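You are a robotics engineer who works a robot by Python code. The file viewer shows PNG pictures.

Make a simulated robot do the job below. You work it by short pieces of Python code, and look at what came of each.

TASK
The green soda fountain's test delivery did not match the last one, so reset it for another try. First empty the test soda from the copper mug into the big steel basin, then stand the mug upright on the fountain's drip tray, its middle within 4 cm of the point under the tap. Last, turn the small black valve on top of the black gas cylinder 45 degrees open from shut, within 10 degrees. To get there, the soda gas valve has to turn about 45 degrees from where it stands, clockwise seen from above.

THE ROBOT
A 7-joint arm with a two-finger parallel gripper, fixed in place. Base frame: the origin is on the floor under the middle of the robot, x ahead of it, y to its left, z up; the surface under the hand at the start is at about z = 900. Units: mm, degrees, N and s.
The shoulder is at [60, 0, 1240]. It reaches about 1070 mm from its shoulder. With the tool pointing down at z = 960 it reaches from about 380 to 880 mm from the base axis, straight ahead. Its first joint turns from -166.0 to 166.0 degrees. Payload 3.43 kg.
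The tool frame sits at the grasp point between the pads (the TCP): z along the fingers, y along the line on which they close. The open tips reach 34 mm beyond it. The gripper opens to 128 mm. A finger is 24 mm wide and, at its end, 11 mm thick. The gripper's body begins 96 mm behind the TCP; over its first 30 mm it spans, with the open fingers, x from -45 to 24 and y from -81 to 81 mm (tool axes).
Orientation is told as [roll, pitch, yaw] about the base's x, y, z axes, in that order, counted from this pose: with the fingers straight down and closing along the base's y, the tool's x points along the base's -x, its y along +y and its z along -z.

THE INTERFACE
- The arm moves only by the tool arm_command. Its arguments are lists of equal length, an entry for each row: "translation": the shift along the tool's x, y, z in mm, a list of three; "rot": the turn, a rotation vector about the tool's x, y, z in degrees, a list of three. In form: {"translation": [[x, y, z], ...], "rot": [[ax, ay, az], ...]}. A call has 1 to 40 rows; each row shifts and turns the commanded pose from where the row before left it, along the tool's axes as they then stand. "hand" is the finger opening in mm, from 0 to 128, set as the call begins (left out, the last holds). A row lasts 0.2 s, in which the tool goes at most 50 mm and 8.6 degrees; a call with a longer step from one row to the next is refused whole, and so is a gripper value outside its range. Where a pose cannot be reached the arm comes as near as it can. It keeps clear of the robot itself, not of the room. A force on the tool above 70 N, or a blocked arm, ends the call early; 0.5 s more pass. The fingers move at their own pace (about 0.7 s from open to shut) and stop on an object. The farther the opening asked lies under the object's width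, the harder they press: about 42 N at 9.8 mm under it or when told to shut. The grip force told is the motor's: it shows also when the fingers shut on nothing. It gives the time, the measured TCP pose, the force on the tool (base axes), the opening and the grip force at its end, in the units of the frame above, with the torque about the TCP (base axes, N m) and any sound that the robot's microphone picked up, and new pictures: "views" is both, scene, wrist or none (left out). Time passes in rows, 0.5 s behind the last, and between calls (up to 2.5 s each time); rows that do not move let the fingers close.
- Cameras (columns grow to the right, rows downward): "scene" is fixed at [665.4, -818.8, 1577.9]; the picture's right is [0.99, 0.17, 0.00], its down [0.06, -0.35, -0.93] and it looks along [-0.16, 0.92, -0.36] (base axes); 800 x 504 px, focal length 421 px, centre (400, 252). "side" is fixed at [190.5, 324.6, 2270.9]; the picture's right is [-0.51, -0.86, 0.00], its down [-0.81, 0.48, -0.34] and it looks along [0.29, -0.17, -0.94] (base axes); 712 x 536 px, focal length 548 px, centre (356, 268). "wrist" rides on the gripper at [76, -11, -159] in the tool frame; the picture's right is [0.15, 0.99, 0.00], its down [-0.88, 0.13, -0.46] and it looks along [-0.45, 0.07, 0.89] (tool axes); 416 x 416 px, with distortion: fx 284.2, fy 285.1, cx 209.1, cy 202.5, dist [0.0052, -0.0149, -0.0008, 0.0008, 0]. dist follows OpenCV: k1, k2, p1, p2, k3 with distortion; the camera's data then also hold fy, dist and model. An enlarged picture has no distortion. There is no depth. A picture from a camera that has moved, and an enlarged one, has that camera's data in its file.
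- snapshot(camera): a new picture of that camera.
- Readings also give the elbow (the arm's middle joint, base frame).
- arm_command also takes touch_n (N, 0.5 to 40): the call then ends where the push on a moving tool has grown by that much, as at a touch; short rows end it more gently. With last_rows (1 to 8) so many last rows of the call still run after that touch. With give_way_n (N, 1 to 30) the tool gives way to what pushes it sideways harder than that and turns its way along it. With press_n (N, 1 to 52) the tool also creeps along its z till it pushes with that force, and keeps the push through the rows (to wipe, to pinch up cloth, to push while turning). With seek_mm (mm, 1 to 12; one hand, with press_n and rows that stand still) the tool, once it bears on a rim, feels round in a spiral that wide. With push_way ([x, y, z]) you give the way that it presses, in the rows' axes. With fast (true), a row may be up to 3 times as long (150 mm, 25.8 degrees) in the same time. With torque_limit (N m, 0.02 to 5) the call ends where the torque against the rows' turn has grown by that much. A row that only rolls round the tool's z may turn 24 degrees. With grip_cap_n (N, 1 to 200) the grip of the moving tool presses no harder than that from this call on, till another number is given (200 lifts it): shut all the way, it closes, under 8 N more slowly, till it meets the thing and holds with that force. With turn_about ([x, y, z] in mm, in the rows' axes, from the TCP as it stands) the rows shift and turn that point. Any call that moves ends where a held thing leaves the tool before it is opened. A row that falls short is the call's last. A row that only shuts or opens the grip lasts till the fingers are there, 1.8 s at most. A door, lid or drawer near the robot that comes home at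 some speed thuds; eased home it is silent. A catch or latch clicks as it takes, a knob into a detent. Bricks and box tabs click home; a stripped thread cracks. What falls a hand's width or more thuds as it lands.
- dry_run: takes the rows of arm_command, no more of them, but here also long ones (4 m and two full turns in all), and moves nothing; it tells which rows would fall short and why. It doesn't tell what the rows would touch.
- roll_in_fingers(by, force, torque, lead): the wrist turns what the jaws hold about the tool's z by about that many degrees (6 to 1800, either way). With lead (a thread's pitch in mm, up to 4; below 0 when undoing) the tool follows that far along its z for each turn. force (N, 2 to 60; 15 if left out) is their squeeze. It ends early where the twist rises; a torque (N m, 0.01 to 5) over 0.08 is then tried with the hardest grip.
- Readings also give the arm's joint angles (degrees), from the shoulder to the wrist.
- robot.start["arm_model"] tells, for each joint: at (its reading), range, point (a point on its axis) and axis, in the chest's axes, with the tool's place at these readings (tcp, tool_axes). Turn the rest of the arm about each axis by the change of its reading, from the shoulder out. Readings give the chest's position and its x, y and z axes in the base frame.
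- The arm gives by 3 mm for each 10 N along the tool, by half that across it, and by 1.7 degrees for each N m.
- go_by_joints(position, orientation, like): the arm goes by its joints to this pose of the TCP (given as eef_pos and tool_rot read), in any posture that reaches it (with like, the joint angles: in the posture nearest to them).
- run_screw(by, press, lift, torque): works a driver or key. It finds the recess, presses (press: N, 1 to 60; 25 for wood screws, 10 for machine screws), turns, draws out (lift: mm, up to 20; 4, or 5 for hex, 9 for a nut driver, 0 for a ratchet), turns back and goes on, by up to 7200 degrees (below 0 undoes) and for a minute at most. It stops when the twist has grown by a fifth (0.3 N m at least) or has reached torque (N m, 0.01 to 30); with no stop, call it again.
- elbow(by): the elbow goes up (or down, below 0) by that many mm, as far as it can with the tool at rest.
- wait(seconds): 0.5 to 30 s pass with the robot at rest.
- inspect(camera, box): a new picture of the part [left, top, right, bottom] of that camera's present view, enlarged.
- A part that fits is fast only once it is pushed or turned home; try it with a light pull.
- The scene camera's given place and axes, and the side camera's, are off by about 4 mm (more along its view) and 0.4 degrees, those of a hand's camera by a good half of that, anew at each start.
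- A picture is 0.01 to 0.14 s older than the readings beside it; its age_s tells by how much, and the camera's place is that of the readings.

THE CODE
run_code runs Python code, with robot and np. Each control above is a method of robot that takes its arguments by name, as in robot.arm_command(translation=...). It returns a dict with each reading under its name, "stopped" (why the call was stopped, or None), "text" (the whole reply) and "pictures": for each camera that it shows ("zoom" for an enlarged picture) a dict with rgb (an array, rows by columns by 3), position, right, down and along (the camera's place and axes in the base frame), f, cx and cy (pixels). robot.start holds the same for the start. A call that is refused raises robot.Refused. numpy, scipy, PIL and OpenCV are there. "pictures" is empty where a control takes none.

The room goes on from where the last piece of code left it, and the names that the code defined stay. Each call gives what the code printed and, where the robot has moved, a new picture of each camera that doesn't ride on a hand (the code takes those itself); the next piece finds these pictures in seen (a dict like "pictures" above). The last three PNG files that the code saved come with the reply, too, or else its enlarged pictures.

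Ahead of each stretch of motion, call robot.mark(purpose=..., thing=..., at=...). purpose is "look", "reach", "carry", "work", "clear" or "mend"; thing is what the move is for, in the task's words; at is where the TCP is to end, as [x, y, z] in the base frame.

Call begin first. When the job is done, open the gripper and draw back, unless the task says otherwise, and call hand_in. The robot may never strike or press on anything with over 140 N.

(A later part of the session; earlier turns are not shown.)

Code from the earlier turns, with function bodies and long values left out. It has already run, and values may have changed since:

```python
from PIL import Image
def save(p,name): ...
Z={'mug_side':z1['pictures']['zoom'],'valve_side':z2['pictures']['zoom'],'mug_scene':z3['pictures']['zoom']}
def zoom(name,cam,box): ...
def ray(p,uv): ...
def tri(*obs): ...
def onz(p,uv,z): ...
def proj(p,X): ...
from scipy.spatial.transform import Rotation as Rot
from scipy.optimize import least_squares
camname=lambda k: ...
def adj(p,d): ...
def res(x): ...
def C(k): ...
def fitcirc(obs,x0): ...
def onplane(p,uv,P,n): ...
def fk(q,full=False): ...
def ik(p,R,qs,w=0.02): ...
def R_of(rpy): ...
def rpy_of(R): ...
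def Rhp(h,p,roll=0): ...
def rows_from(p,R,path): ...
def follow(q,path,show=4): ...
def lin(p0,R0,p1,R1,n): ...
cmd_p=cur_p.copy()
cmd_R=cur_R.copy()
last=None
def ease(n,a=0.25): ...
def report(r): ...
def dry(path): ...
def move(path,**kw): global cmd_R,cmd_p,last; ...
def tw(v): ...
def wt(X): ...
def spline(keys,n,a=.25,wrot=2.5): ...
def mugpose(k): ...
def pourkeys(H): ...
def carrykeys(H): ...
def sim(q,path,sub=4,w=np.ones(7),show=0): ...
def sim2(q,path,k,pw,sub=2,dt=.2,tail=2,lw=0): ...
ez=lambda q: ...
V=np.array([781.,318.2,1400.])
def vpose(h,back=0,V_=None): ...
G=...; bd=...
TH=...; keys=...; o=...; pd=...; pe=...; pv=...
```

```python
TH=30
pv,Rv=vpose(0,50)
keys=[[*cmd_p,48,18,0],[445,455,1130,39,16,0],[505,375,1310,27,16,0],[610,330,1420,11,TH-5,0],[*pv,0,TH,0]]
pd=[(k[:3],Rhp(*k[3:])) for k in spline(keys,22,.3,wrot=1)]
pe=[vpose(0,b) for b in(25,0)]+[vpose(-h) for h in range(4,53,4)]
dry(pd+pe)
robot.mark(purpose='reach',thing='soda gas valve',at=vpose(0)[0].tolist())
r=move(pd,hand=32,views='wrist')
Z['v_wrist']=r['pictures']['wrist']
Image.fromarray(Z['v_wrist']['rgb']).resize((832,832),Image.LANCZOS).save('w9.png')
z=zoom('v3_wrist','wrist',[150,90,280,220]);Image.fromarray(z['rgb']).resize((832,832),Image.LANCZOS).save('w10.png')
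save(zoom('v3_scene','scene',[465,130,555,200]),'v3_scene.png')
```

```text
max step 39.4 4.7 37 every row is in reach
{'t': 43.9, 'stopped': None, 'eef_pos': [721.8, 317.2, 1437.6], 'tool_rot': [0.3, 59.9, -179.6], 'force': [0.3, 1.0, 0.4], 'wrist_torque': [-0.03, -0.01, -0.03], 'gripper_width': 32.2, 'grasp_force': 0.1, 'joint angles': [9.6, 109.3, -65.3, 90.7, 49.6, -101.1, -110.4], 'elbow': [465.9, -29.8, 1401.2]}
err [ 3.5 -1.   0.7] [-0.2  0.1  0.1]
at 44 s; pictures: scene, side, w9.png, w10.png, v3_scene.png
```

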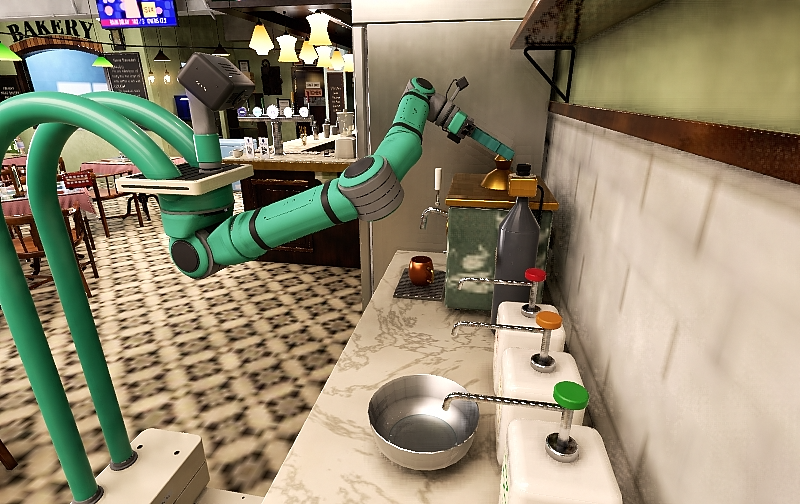

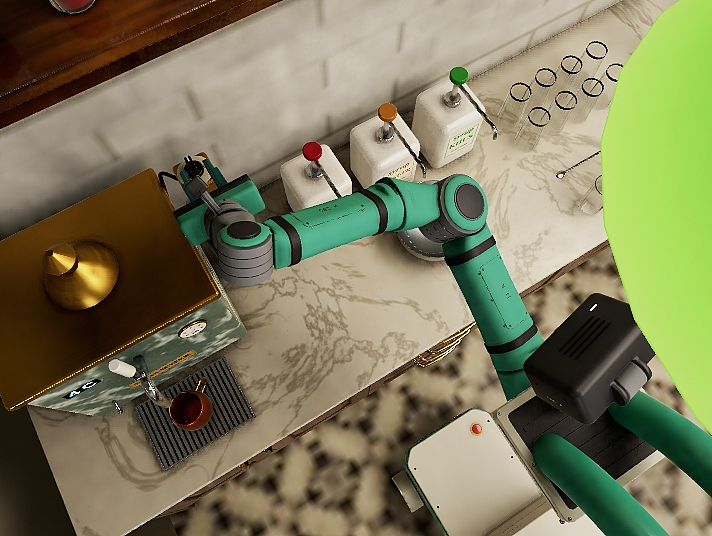

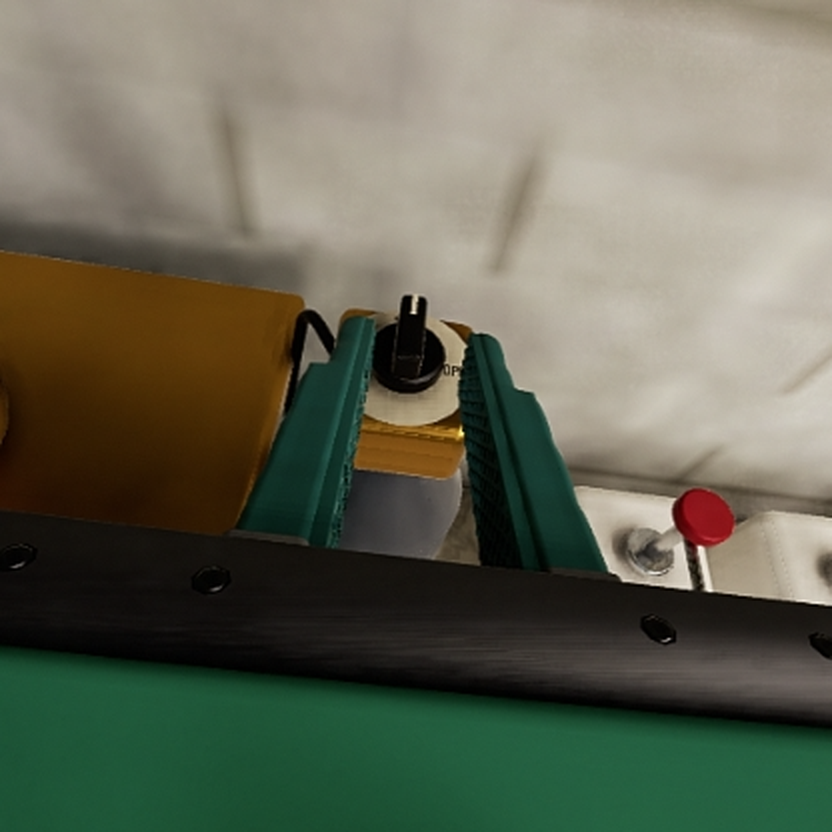

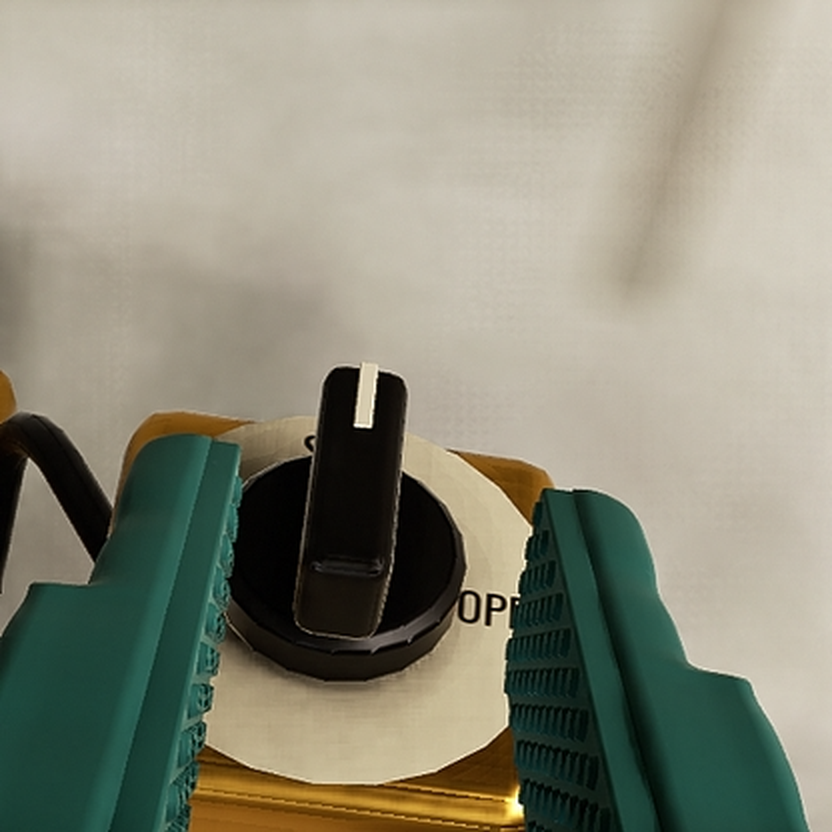

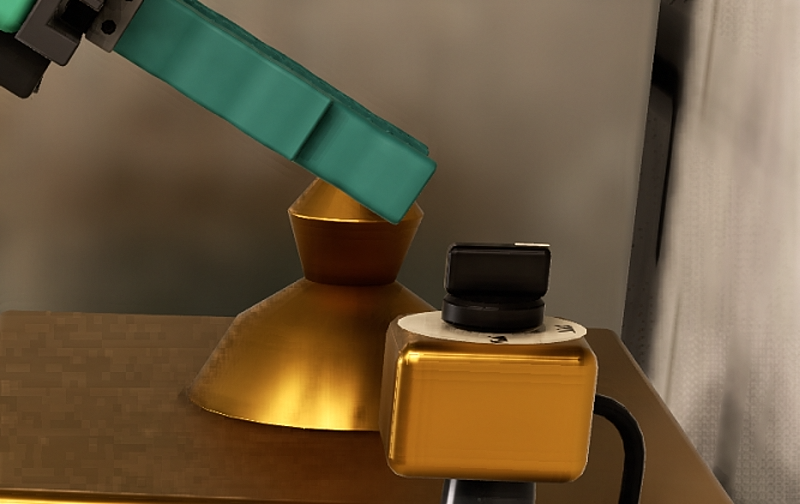

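```python
mp=np.array(r['eef_pos']);mR=R_of(r['tool_rot'])
print('scene fingers',proj(C('v3_scene'),np.array([tw([12,27,34]),tw([-12,27,34])])),'seen (440,165),(398,225)')
print(tw([12,27,34]),onplane(C('v3_scene'),(440,165),tw([12,27,34]),np.array([0,1,0])),tw([-12,27,34]),onplane(C('v3_scene'),(398,225),tw([12,27,34]),np.array([0,1,0])))
print('wrist fingers',proj(Z['v3_wrist'],np.array([tw([12,16,34]),tw([12,-16,34])]))*2,'seen (541,488),(240,444)')
a=tri((Z['v3_wrist'],(369/2,363/2)),(C('v3_scene'),(549,244)));b=tri((Z['v3_wrist'],(346/2,562/2)),(C('v3_scene'),(449,245)));print(a,b)
A_=onz(Z['v3_wrist'],(369/2,363/2),1400);B_=onz(Z['v3_wrist'],(346/2,562/2),1400);print(A_,B_,np.degrees(np.arctan2(*(A_-B_)[[1,0]])))
pts2=[onz(Z['v3_wrist'],np.array(u)/2,1370) for u in[(205,745),(270,773),(345,784),(430,772),(500,735),(530,520),(480,462),(420,432),(290,415),(225,428)]]
s=least_squares(lambda x:[np.linalg.norm(p[:2]-x[:2])-x[2] for p in pts2],[781,318,33]);print('dial',s.x,s.fun)
```

```text
scene fingers [[446.  164.9]
 [404.8 224.1]] seen (440,165),(398,225)
[ 757.3  290.3 1431. ] [ 755.2  290.3 1430.9] [ 745.3  290.2 1410.2] [ 742.9  290.3 1409.8]
wrist fingers [[550.4 465.2]
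 [264.7 425.1]] seen (541,488),(240,444)
(array([ 798.4,  320.9, 1400. ]), [0.1, 0.1]) (array([ 764.1,  321.1, 1398.9]), [0.6, 0.6])
[ 798.5  320.9 1400. ] [ 763.9  321.2 1400. ] -0.4800682305512831
dial [782.5 320.7  33.5] [ 0.2  0.1 -0.1 -0.1 -0.2 -0.3  0.6  0.1 -0.4 -0.1]
at 44 s; pictures: none, as the robot has not moved
```

```python
def camM(p):return np.stack([p['right'],p['down'],p['along']],1)
Rc=mR.T@camM(Z['v_wrist']);tc=mR.T@(Z['v_wrist']['position']-mp)
def pose_now():
    p=robot.snapshot(camera='wrist')['pictures']['wrist'];R=Rot.from_matrix(camM(p)@Rc.T).as_matrix();return p['position']-R@tc,R
print(Z['v_wrist']['position'],Z['v3_wrist']['position'],tc)
mp,mR=pose_now();print(mp,rpy_of(mR),cmd_p)
print('wrist fingers',proj(Z['v3_wrist'],np.array([tw([12,16,34]),tw([12,-16,34])]))*2,'seen (541,488),(240,444)')
print(robot.snapshot(camera='wrist')['text'])
```

```text
[ 622.2  330.6 1582.8] [ 622.2  330.6 1582.8] [  75.7  -13.3 -159. ]
[ 721.8  317.2 1437.6] [   0.3   59.9 -179.6] [ 718.3  318.2 1436.9]
wrist fingers [[550.4 465.2]
 [264.7 425.1]] seen (541,488),(240,444)
taken
at 44 s; pictures: none, as the robot has not moved
```

```python
V=cmd_p+np.array([60.7,2.0,-37.8]);print(V)
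pvg,Rvg=vpose(-0.5)
robot.mark(purpose='reach',thing='soda gas valve',at=pvg.tolist())
p1=pvg-Rvg[:,2]*28
r=move(lin(cmd_p,cmd_R,p1,Rvg,4)+lin(p1,Rvg,pvg,Rvg,6),touch_n=5,views='wrist')
Z['v4raw_wrist']=r['pictures']['wrist']
z=zoom('v4_wrist','wrist',[150,110,280,240]);Image.fromarray(z['rgb']).resize((832,832),Image.LANCZOS).save('w10.png')
save(zoom('v4_scene','scene',[465,130,555,200]),'v3_scene.png')
```

```text
[ 779.   320.2 1399.1]
{'t': 46.4, 'stopped': None, 'eef_pos': [762.0, 319.3, 1408.9], 'tool_rot': [0.3, 59.9, -179.6], 'force': [-0.8, 0.6, 0.2], 'wrist_torque': [0.01, -0.01, -0.02], 'gripper_width': 32.2, 'grasp_force': 0.2, 'joint angles': [9.0, 106.8, -67.8, 86.8, 46.8, -96.5, -112.1], 'elbow': [474.2, -26.8, 1381.8]}
err [ 2.5 -1.1 -2.1] [-0.2  0.1  0.6]
at 46 s; pictures: scene, side, w10.png, v3_scene.png
```

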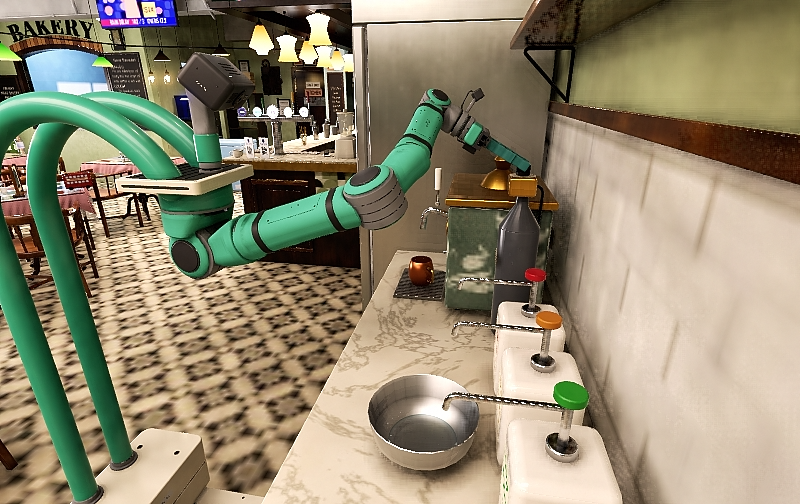

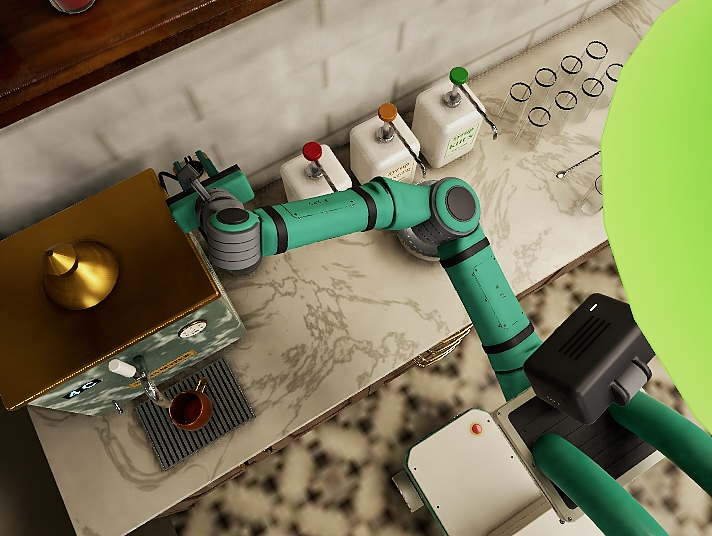

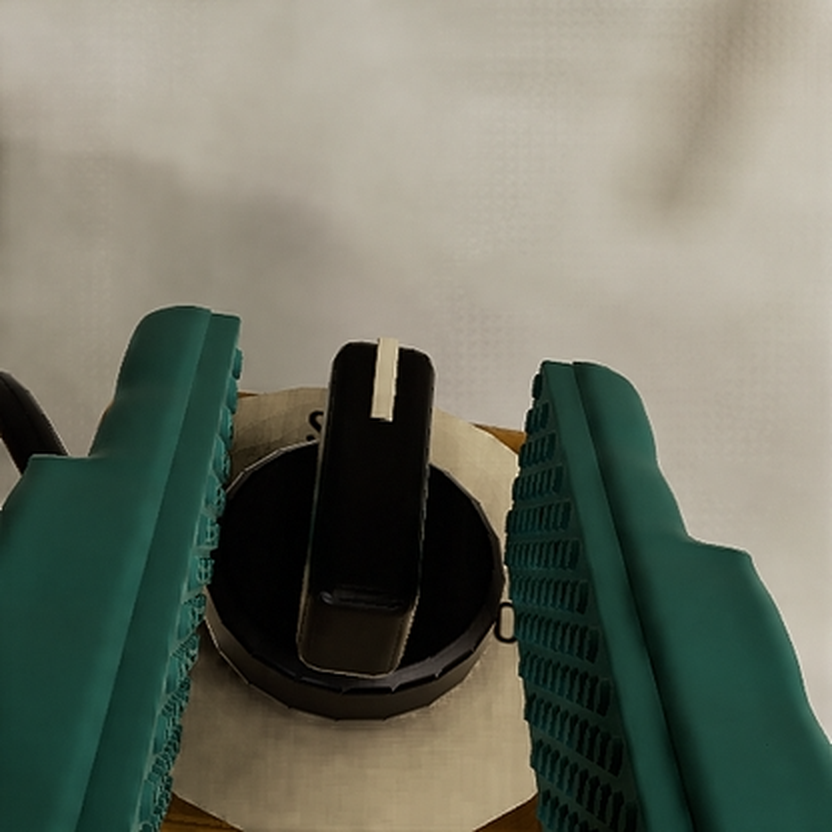

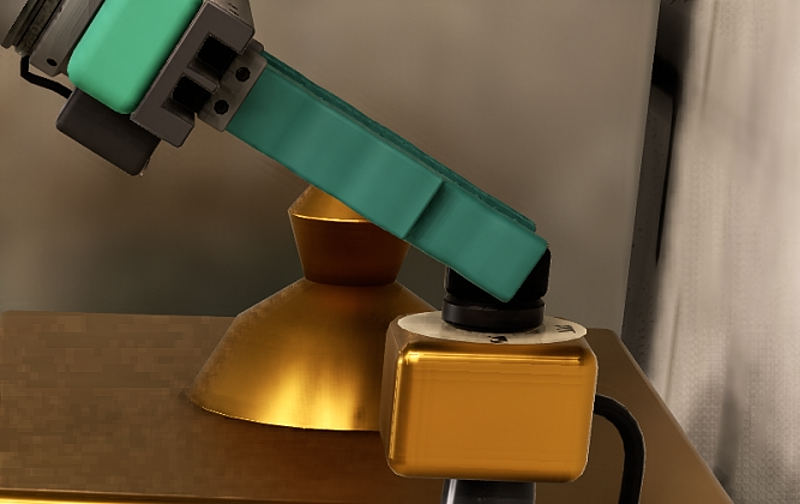

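```python
r=move([(cmd_p,cmd_R)],hand=0,grip_cap_n=25,views='none')
z=zoom('v5_wrist','wrist',[150,110,280,240]);Image.fromarray(z['rgb']).resize((832,832),Image.LANCZOS).save('w10.png')
mp=np.array(r['eef_pos']);mR=R_of(r['tool_rot'])
A_=onz(Z['v4_wrist'],(389/2,338/2),1400);B_=onz(Z['v4_wrist'],(362/2,592/2),1400);print(A_,B_,(A_+B_)/2,Z['v4_wrist']['position'],Z['v5_wrist']['position'])
print(tri((Z['v3_wrist'],(369/2,363/2)),(Z['v4_wrist'],(389/2,338/2))))
pe=[vpose(-0.5-h) for h in 45*ease(16,.3)]
dry(pe)
```

```text
{'t': 47.5, 'stopped': None, 'eef_pos': [762.0, 319.5, 1408.4], 'tool_rot': [0.1, 60.0, 179.8], 'force': [0.7, 0.1, 0.0], 'wrist_torque': [0.05, 0.02, 0.03], 'gripper_width': 12.0, 'grasp_force': 27.1, 'joint angles': [8.8, 106.8, -67.9, 86.7, 46.6, -96.7, -111.8], 'elbow': [477.6, -25.1, 1382.0]}
err [ 2.5 -0.9 -2.6] [-0.   0.   0.2]
[ 797.7  320.  1400. ] [ 763.5  320.3 1400. ] [ 780.6  320.2 1400. ] [ 662.5  331.2 1555.8] [ 662.5  331.7 1555.3]
(array([ 788.4,  321.1, 1410.6]), [0.4, 0.4])
max step 1.2 3.6 16 every row is in reach
at 48 s; pictures: scene, side, w10.png
```

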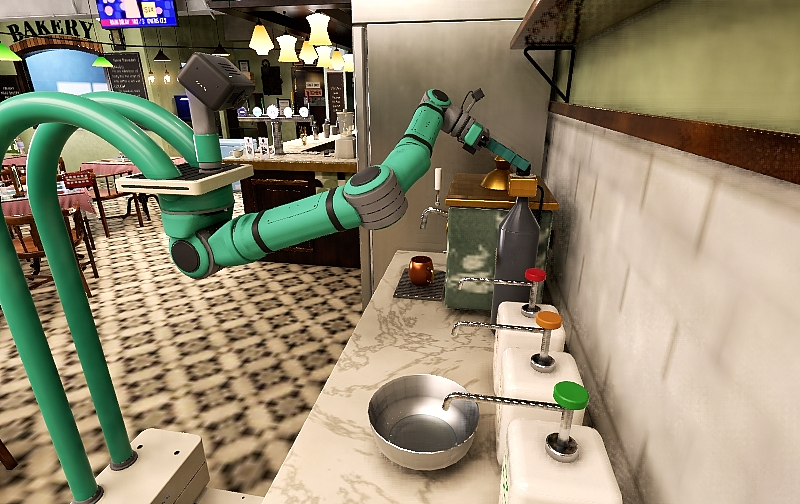

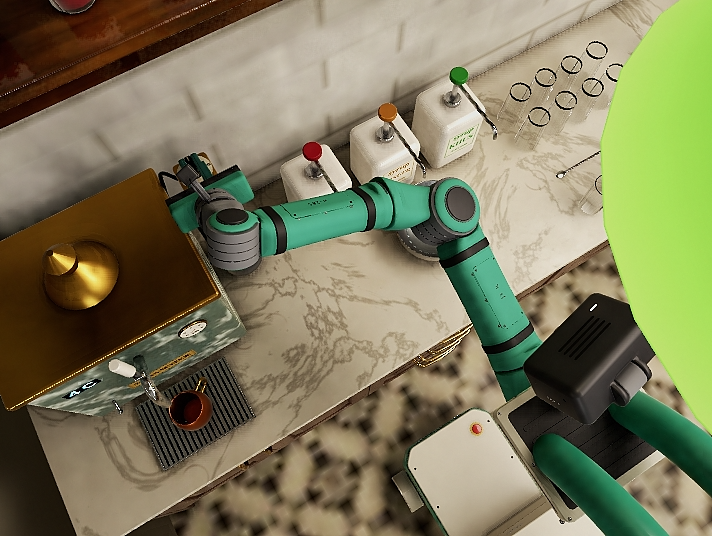

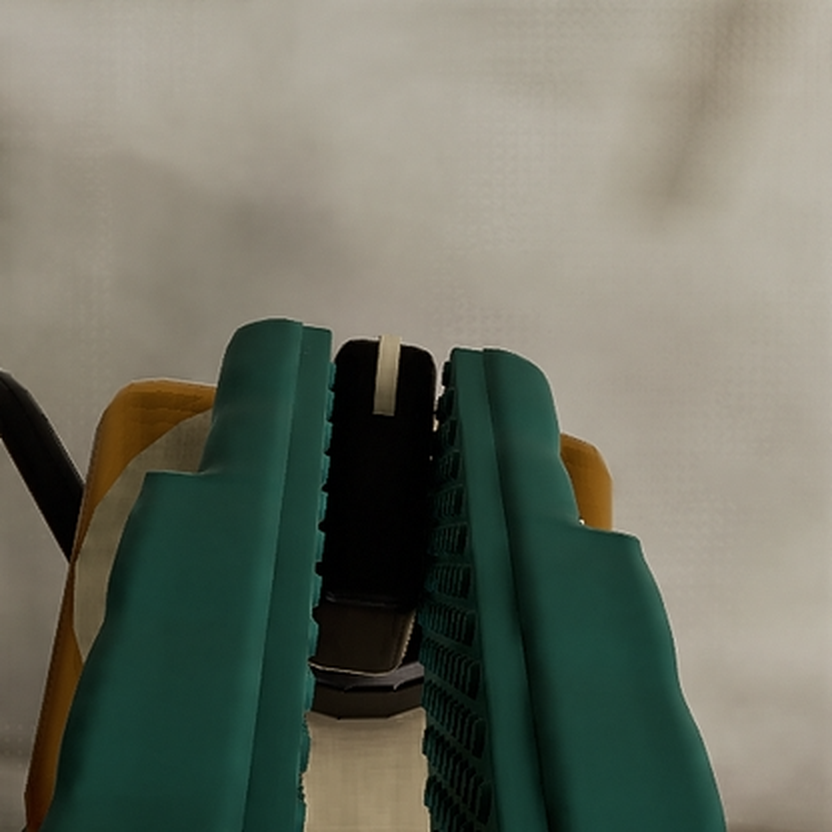

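```python
robot.mark(purpose='work',thing='soda gas valve',at=pe[-1][0].tolist())
r=move(pe,torque_limit=1.0,views='none')
z=zoom('v6_wrist','wrist',[150,110,280,240]);Image.fromarray(z['rgb']).resize((832,832),Image.LANCZOS).save('w10.png')
save(zoom('v6_side','side',[150,135,260,225]),'v6_side.png')
R_=R_of(r['tool_rot']);print('heading',np.degrees(np.arctan2(R_[1,2],R_[0,2])))
```

```text
{'t': 51.0, 'stopped': None, 'eef_pos': [768.3, 334.3, 1409.8], 'tool_rot': [0.2, 59.6, 135.1], 'force': [3.6, 3.4, 1.1], 'wrist_torque': [0.2, 0.03, 0.11], 'gripper_width': 12.0, 'grasp_force': 27.2, 'joint angles': [-20.4, 112.8, -88.5, 41.1, 40.3, -115.1, -96.9], 'elbow': [419.7, 176.7, 1407.4]}
err [ 3.   0.2 -1.2] [0.2 0.4 0.4]
heading -45.131880058871
at 51 s; pictures: scene, side, w10.png, v6_side.png
```

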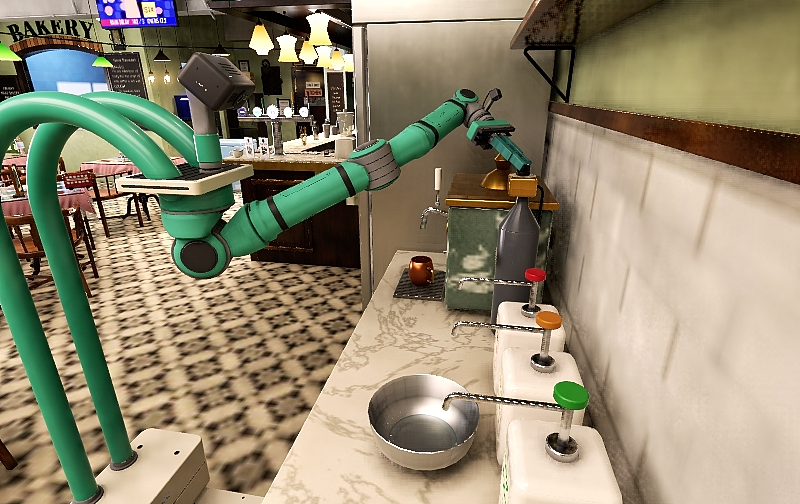

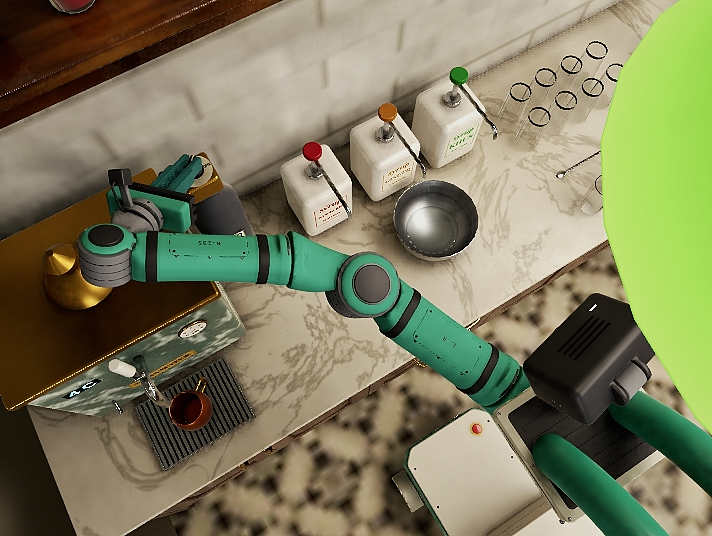

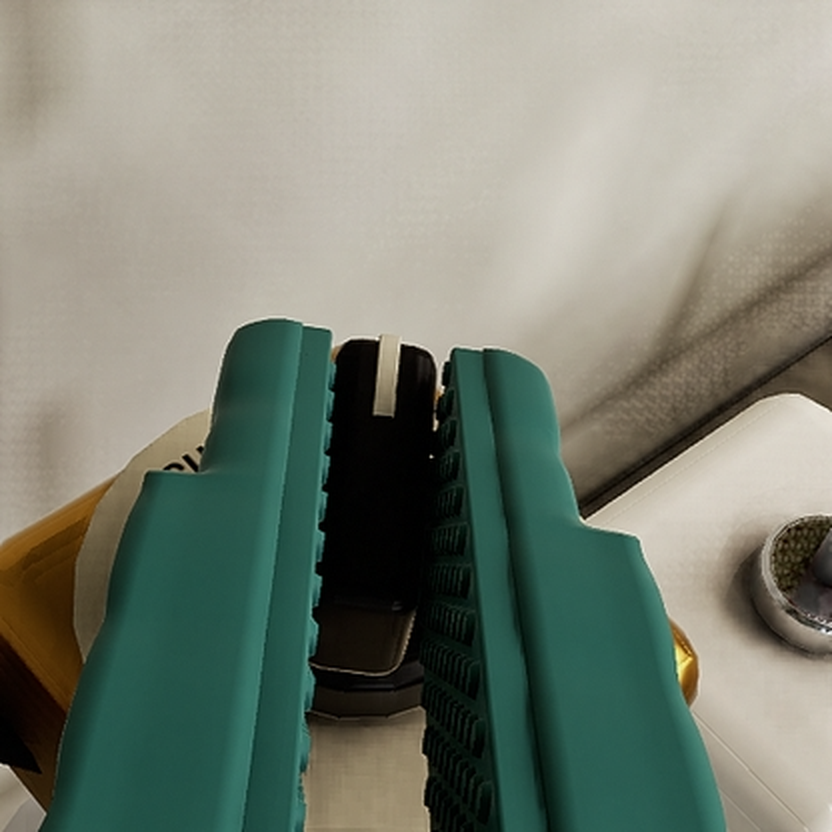

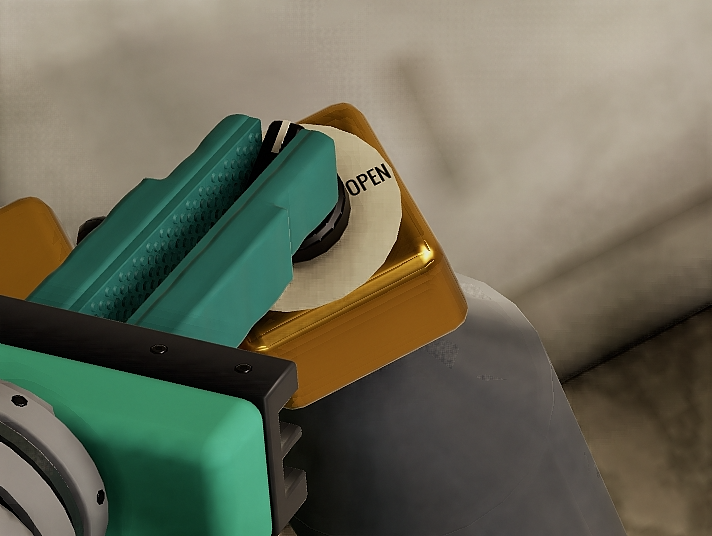

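```python
keys=[[*cmd_p,-45.5,30,0],[742,338,1436,-38,30,0],[690,320,1462,-21,28,0],[600,285,1470,0,25,0]]
pf=[(cmd_p,cmd_R)]*3+[(k[:3],Rhp(*k[3:])) for k in spline(keys,12,.35,wrot=2)]
T,W=rows_from(cmd_p,cmd_R,pf);t=robot.dry_run(translation=T,rot=W)['text'];print(t,max(np.linalg.norm(W,axis=1)))
if t.startswith('every'):
    robot.mark(purpose='clear',thing='soda gas valve',at=pf[-1][0].tolist())
    r=move(pf,hand=100,views='none')
    save(zoom('f_side','side',[150,135,260,225]),'f1.png')
    save(zoom('f2_side','side',[100,340,280,480]),'f2.png')
    save(zoom('f3_scene','scene',[370,190,490,310]),'f3.png')
```

```text
every row is in reach 6.091849422174477
{'t': 53.7, 'stopped': None, 'eef_pos': [727.3, 333.6, 1447.2], 'tool_rot': [-0.1, 60.4, 147.8], 'force': [-0.3, 0.6, 0.2], 'wrist_torque': [0.01, 0.0, 0.03], 'gripper_width': 100.2, 'grasp_force': 0.0, 'joint angles': [-9.1, 118.3, -84.8, 64.2, 49.7, -115.2, -94.9], 'elbow': [429.1, 101.4, 1448.9]}
err [127.3  48.6 -22.8] [  1.3   4.5 -32.1]
at 54 s; pictures: scene, side, f1.png, f2.png, f3.png
```

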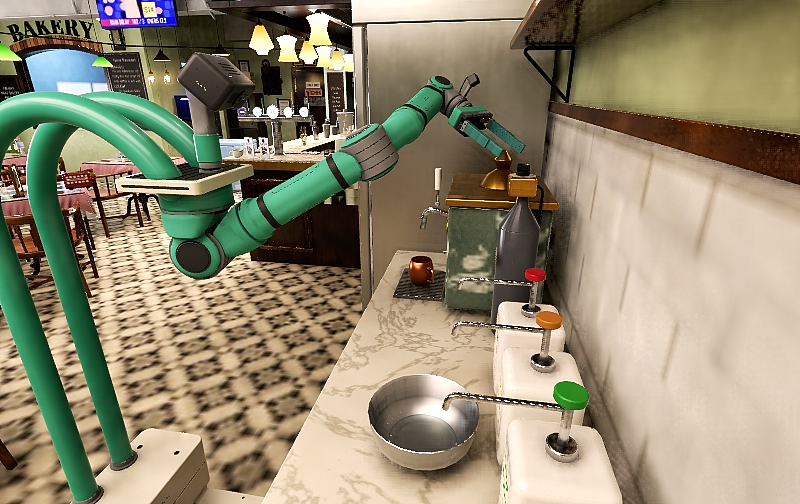

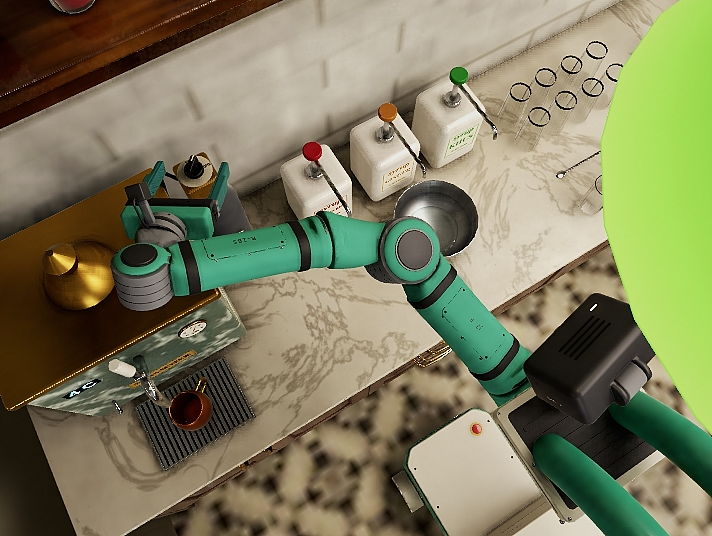

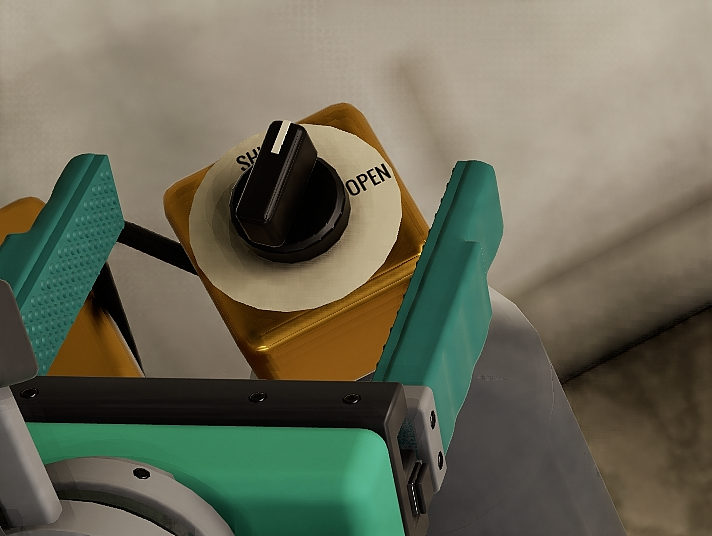

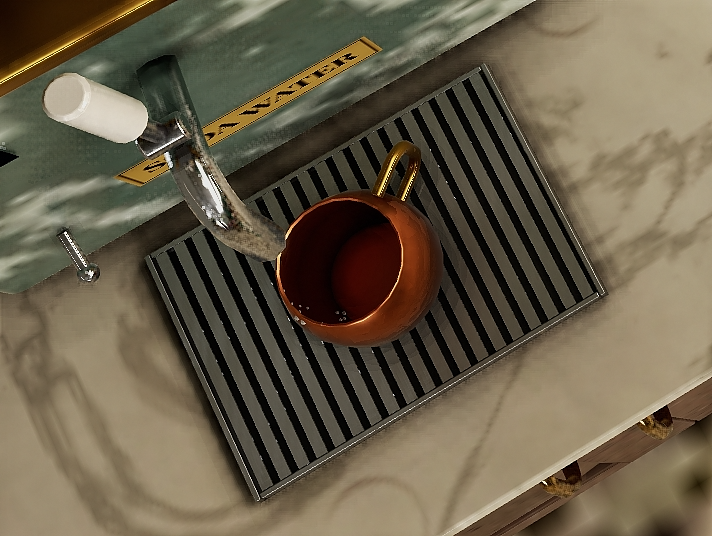

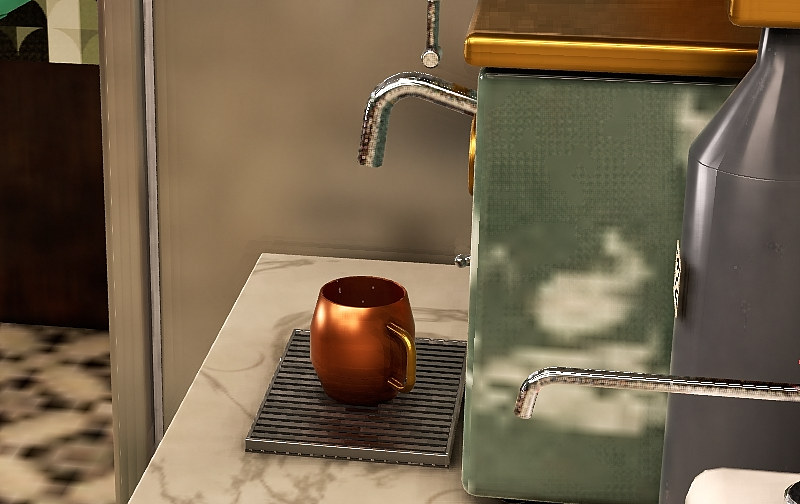

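```python
print(last['text'])
def ang(k,a,b):
    d=onz(C(k),a,1400)-onz(C(k),b,1400);return np.degrees(np.arctan2(d[1],d[0]))
print('before',ang('valve_side',(246,126),(294,210)),'after',ang('f_side',(286,122),(253,212)),'mark',ang('f_side',(286,122),(275,152)))
print('mug',tri((C('f2_side'),(341,259)),(C('f3_scene'),(363,291))),'tap',tri((C('f2_side'),(274,250)),(C('f3_scene'),(370,164))))
cmd_p=np.array(last['eef_pos']);cmd_R=R_of(last['tool_rot'])
h0=np.degrees(np.arctan2(cmd_R[1,2],cmd_R[0,2]))
keys=[[*cmd_p,h0,29.6,0],[700,328,1450,-10,27,0],[630,310,1450,12,22,0]]
pf2=[(k[:3],Rhp(*k[3:])) for k in spline(keys,10,.35,wrot=2)]
dry(pf2);print(sim2(last['joint angles'],pf2,15,9,tail=0))
```

```text
t: 53.7
eef_pos: [727.3, 333.6, 1447.2]
tool_rot: [-0.1, 60.4, 147.8]
force: [-0.3, 0.6, 0.2]
wrist_torque: [0.01, 0.0, 0.03]
gripper_width: 100.2
grasp_force: 0.0
joint angles: [-9.1, 118.3, -84.8, 64.2, 49.7, -115.2, -94.9]
elbow: [429.1, 101.4, 1448.9]
out of reach, approached as far as the arm can: row 8 (row 8: the arm would meet the robot's body; short by 21.0 mm and 6.0 degrees)
joints allow a turn about the tool's z of: [260.0, 0.0]
chest position: [59.7, -0.3, 1239.9]
chest axes: [[1.0, 0.0, 0.0001], [0.0, 1.0, -0.0001], [-0.0001, 0.0001, 1.0]]
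before 0.2719672481929163 after -43.27916734755379 mark -43.27916734755419
mug (array([ 484.4,  590.9, 1003.2]), [0.9, 0.9]) tap (array([ 484.2,  596.8, 1115.8]), [2.4, 2.4])
max step 15.8 7.2 10 every row is in reach
[[  -7.6  118.3  -84.1   66.7   50.2 -114.2  -95. ]
 [  -3.8  118.5  -81.8   72.9   51.2 -112.   -95.6]
 [   1.1  118.4  -78.5   80.7   52.3 -108.5  -96.9]
 [   5.7  117.8  -75.3   87.8   52.9 -105.1  -98.3]
 [   9.6  117.   -72.3   93.7   53.3 -102.2  -99.7]
 [  13.2  116.   -69.3   99.2   53.5  -99.5 -101.2]
 [  16.3  114.8  -66.6  104.2   53.7  -97.2 -102.5]
 [  18.7  113.7  -64.3  108.3   53.9  -95.6 -103.4]
 [  20.2  113.   -62.8  111.    53.9  -95.  -103.8]
 [  20.6  112.7  -62.3  111.9   53.9  -94.9 -103.9]]
at 54 s; pictures: scene, side
```

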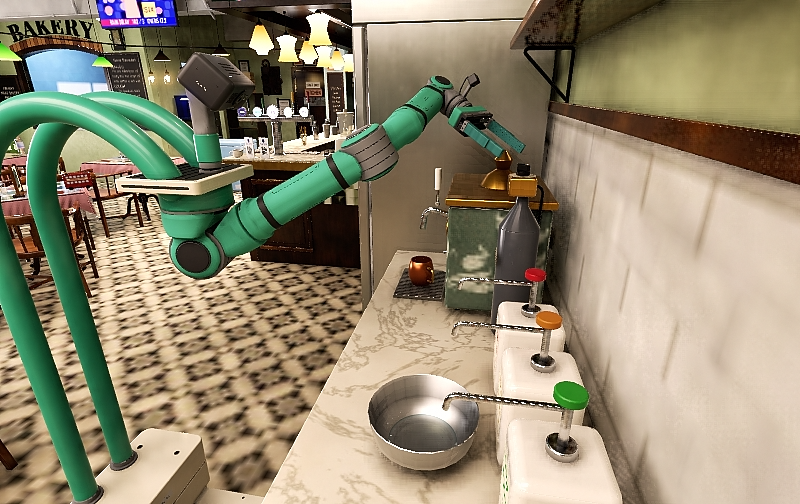

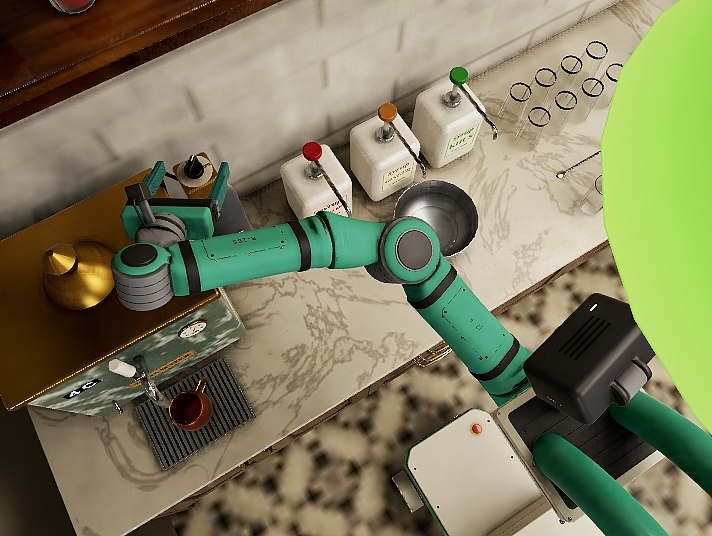

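```python
robot.mark(purpose='clear',thing='soda gas valve',at=pf2[-1][0].tolist())
r=move(pf2,views='none');print(r['text'])
save(zoom('g1_side','side',[150,135,260,225]),'f1.png')
save(zoom('g2_scene','scene',[340,350,520,490]),'f2.png')
```

```text
{'t': 56.0, 'stopped': None, 'eef_pos': [632.9, 310.3, 1448.4], 'tool_rot': [-0.2, 67.8, -168.6], 'force': [-0.4, -0.4, 0.2], 'wrist_torque': [-0.01, -0.04, -0.03], 'gripper_width': 100.2, 'grasp_force': 0.1, 'joint angles': [19.2, 110.7, -61.1, 111.6, 52.2, -97.1, -105.3], 'elbow': [448.3, -96.2, 1412.7]}
err [ 2.9  0.3 -1.6] [ 0.   0.2 -0.4]
t: 56.0
eef_pos: [632.9, 310.3, 1448.4]
tool_rot: [-0.2, 67.8, -168.6]
force: [-0.4, -0.4, 0.2]
wrist_torque: [-0.01, -0.04, -0.03]
gripper_width: 100.2
grasp_force: 0.1
joint angles: [19.2, 110.7, -61.1, 111.6, 52.2, -97.1, -105.3]
elbow: [448.3, -96.2, 1412.7]
joints allow a turn about the tool's z of: [300.0, -40.0]
chest position: [59.6, -0.4, 1239.9]
chest axes: [[1.0, 0.0, 0.0], [0.0, 1.0, 0.0], [0.0, 0.0, 1.0]]
at 56 s; pictures: scene, side, f1.png, f2.png
```

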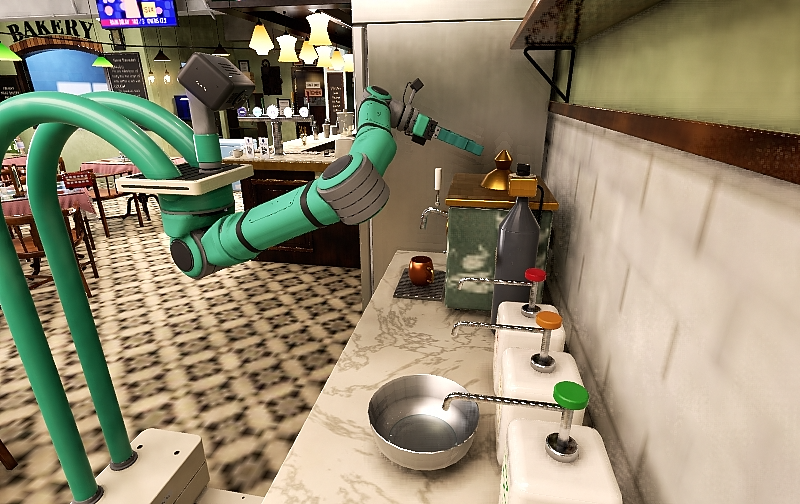

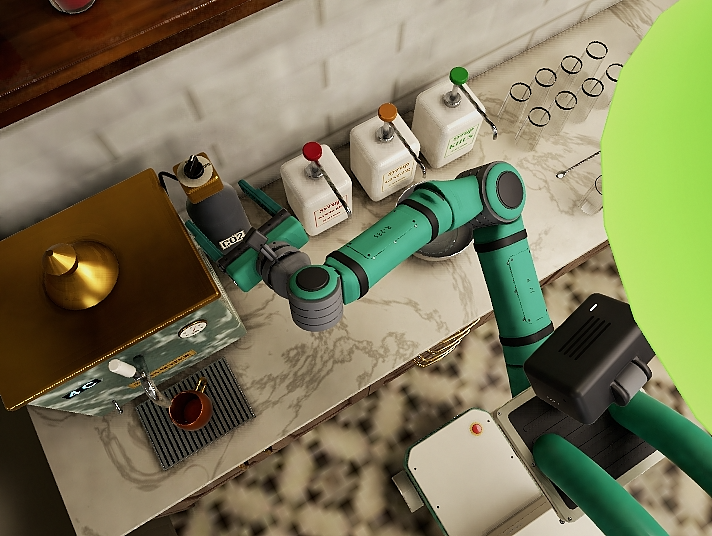

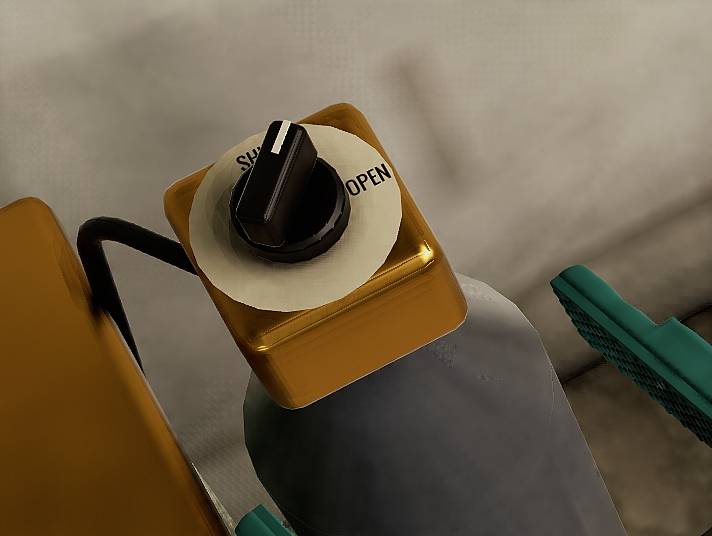

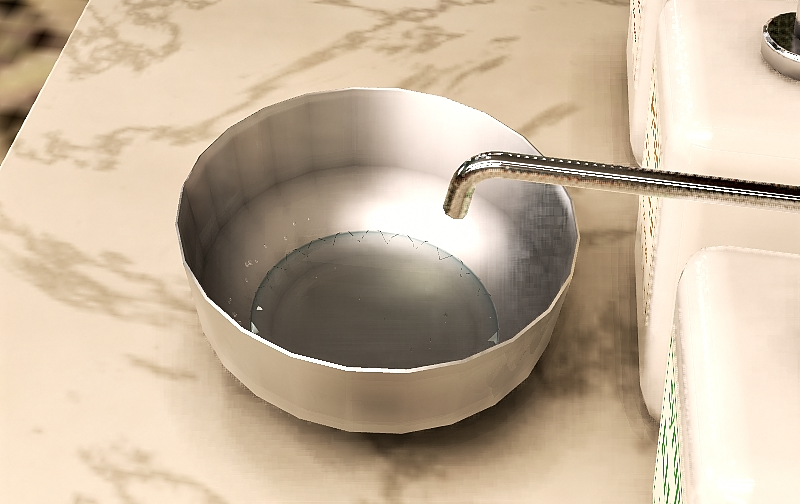

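Request:
hand_in()

```text
Handed in.
```

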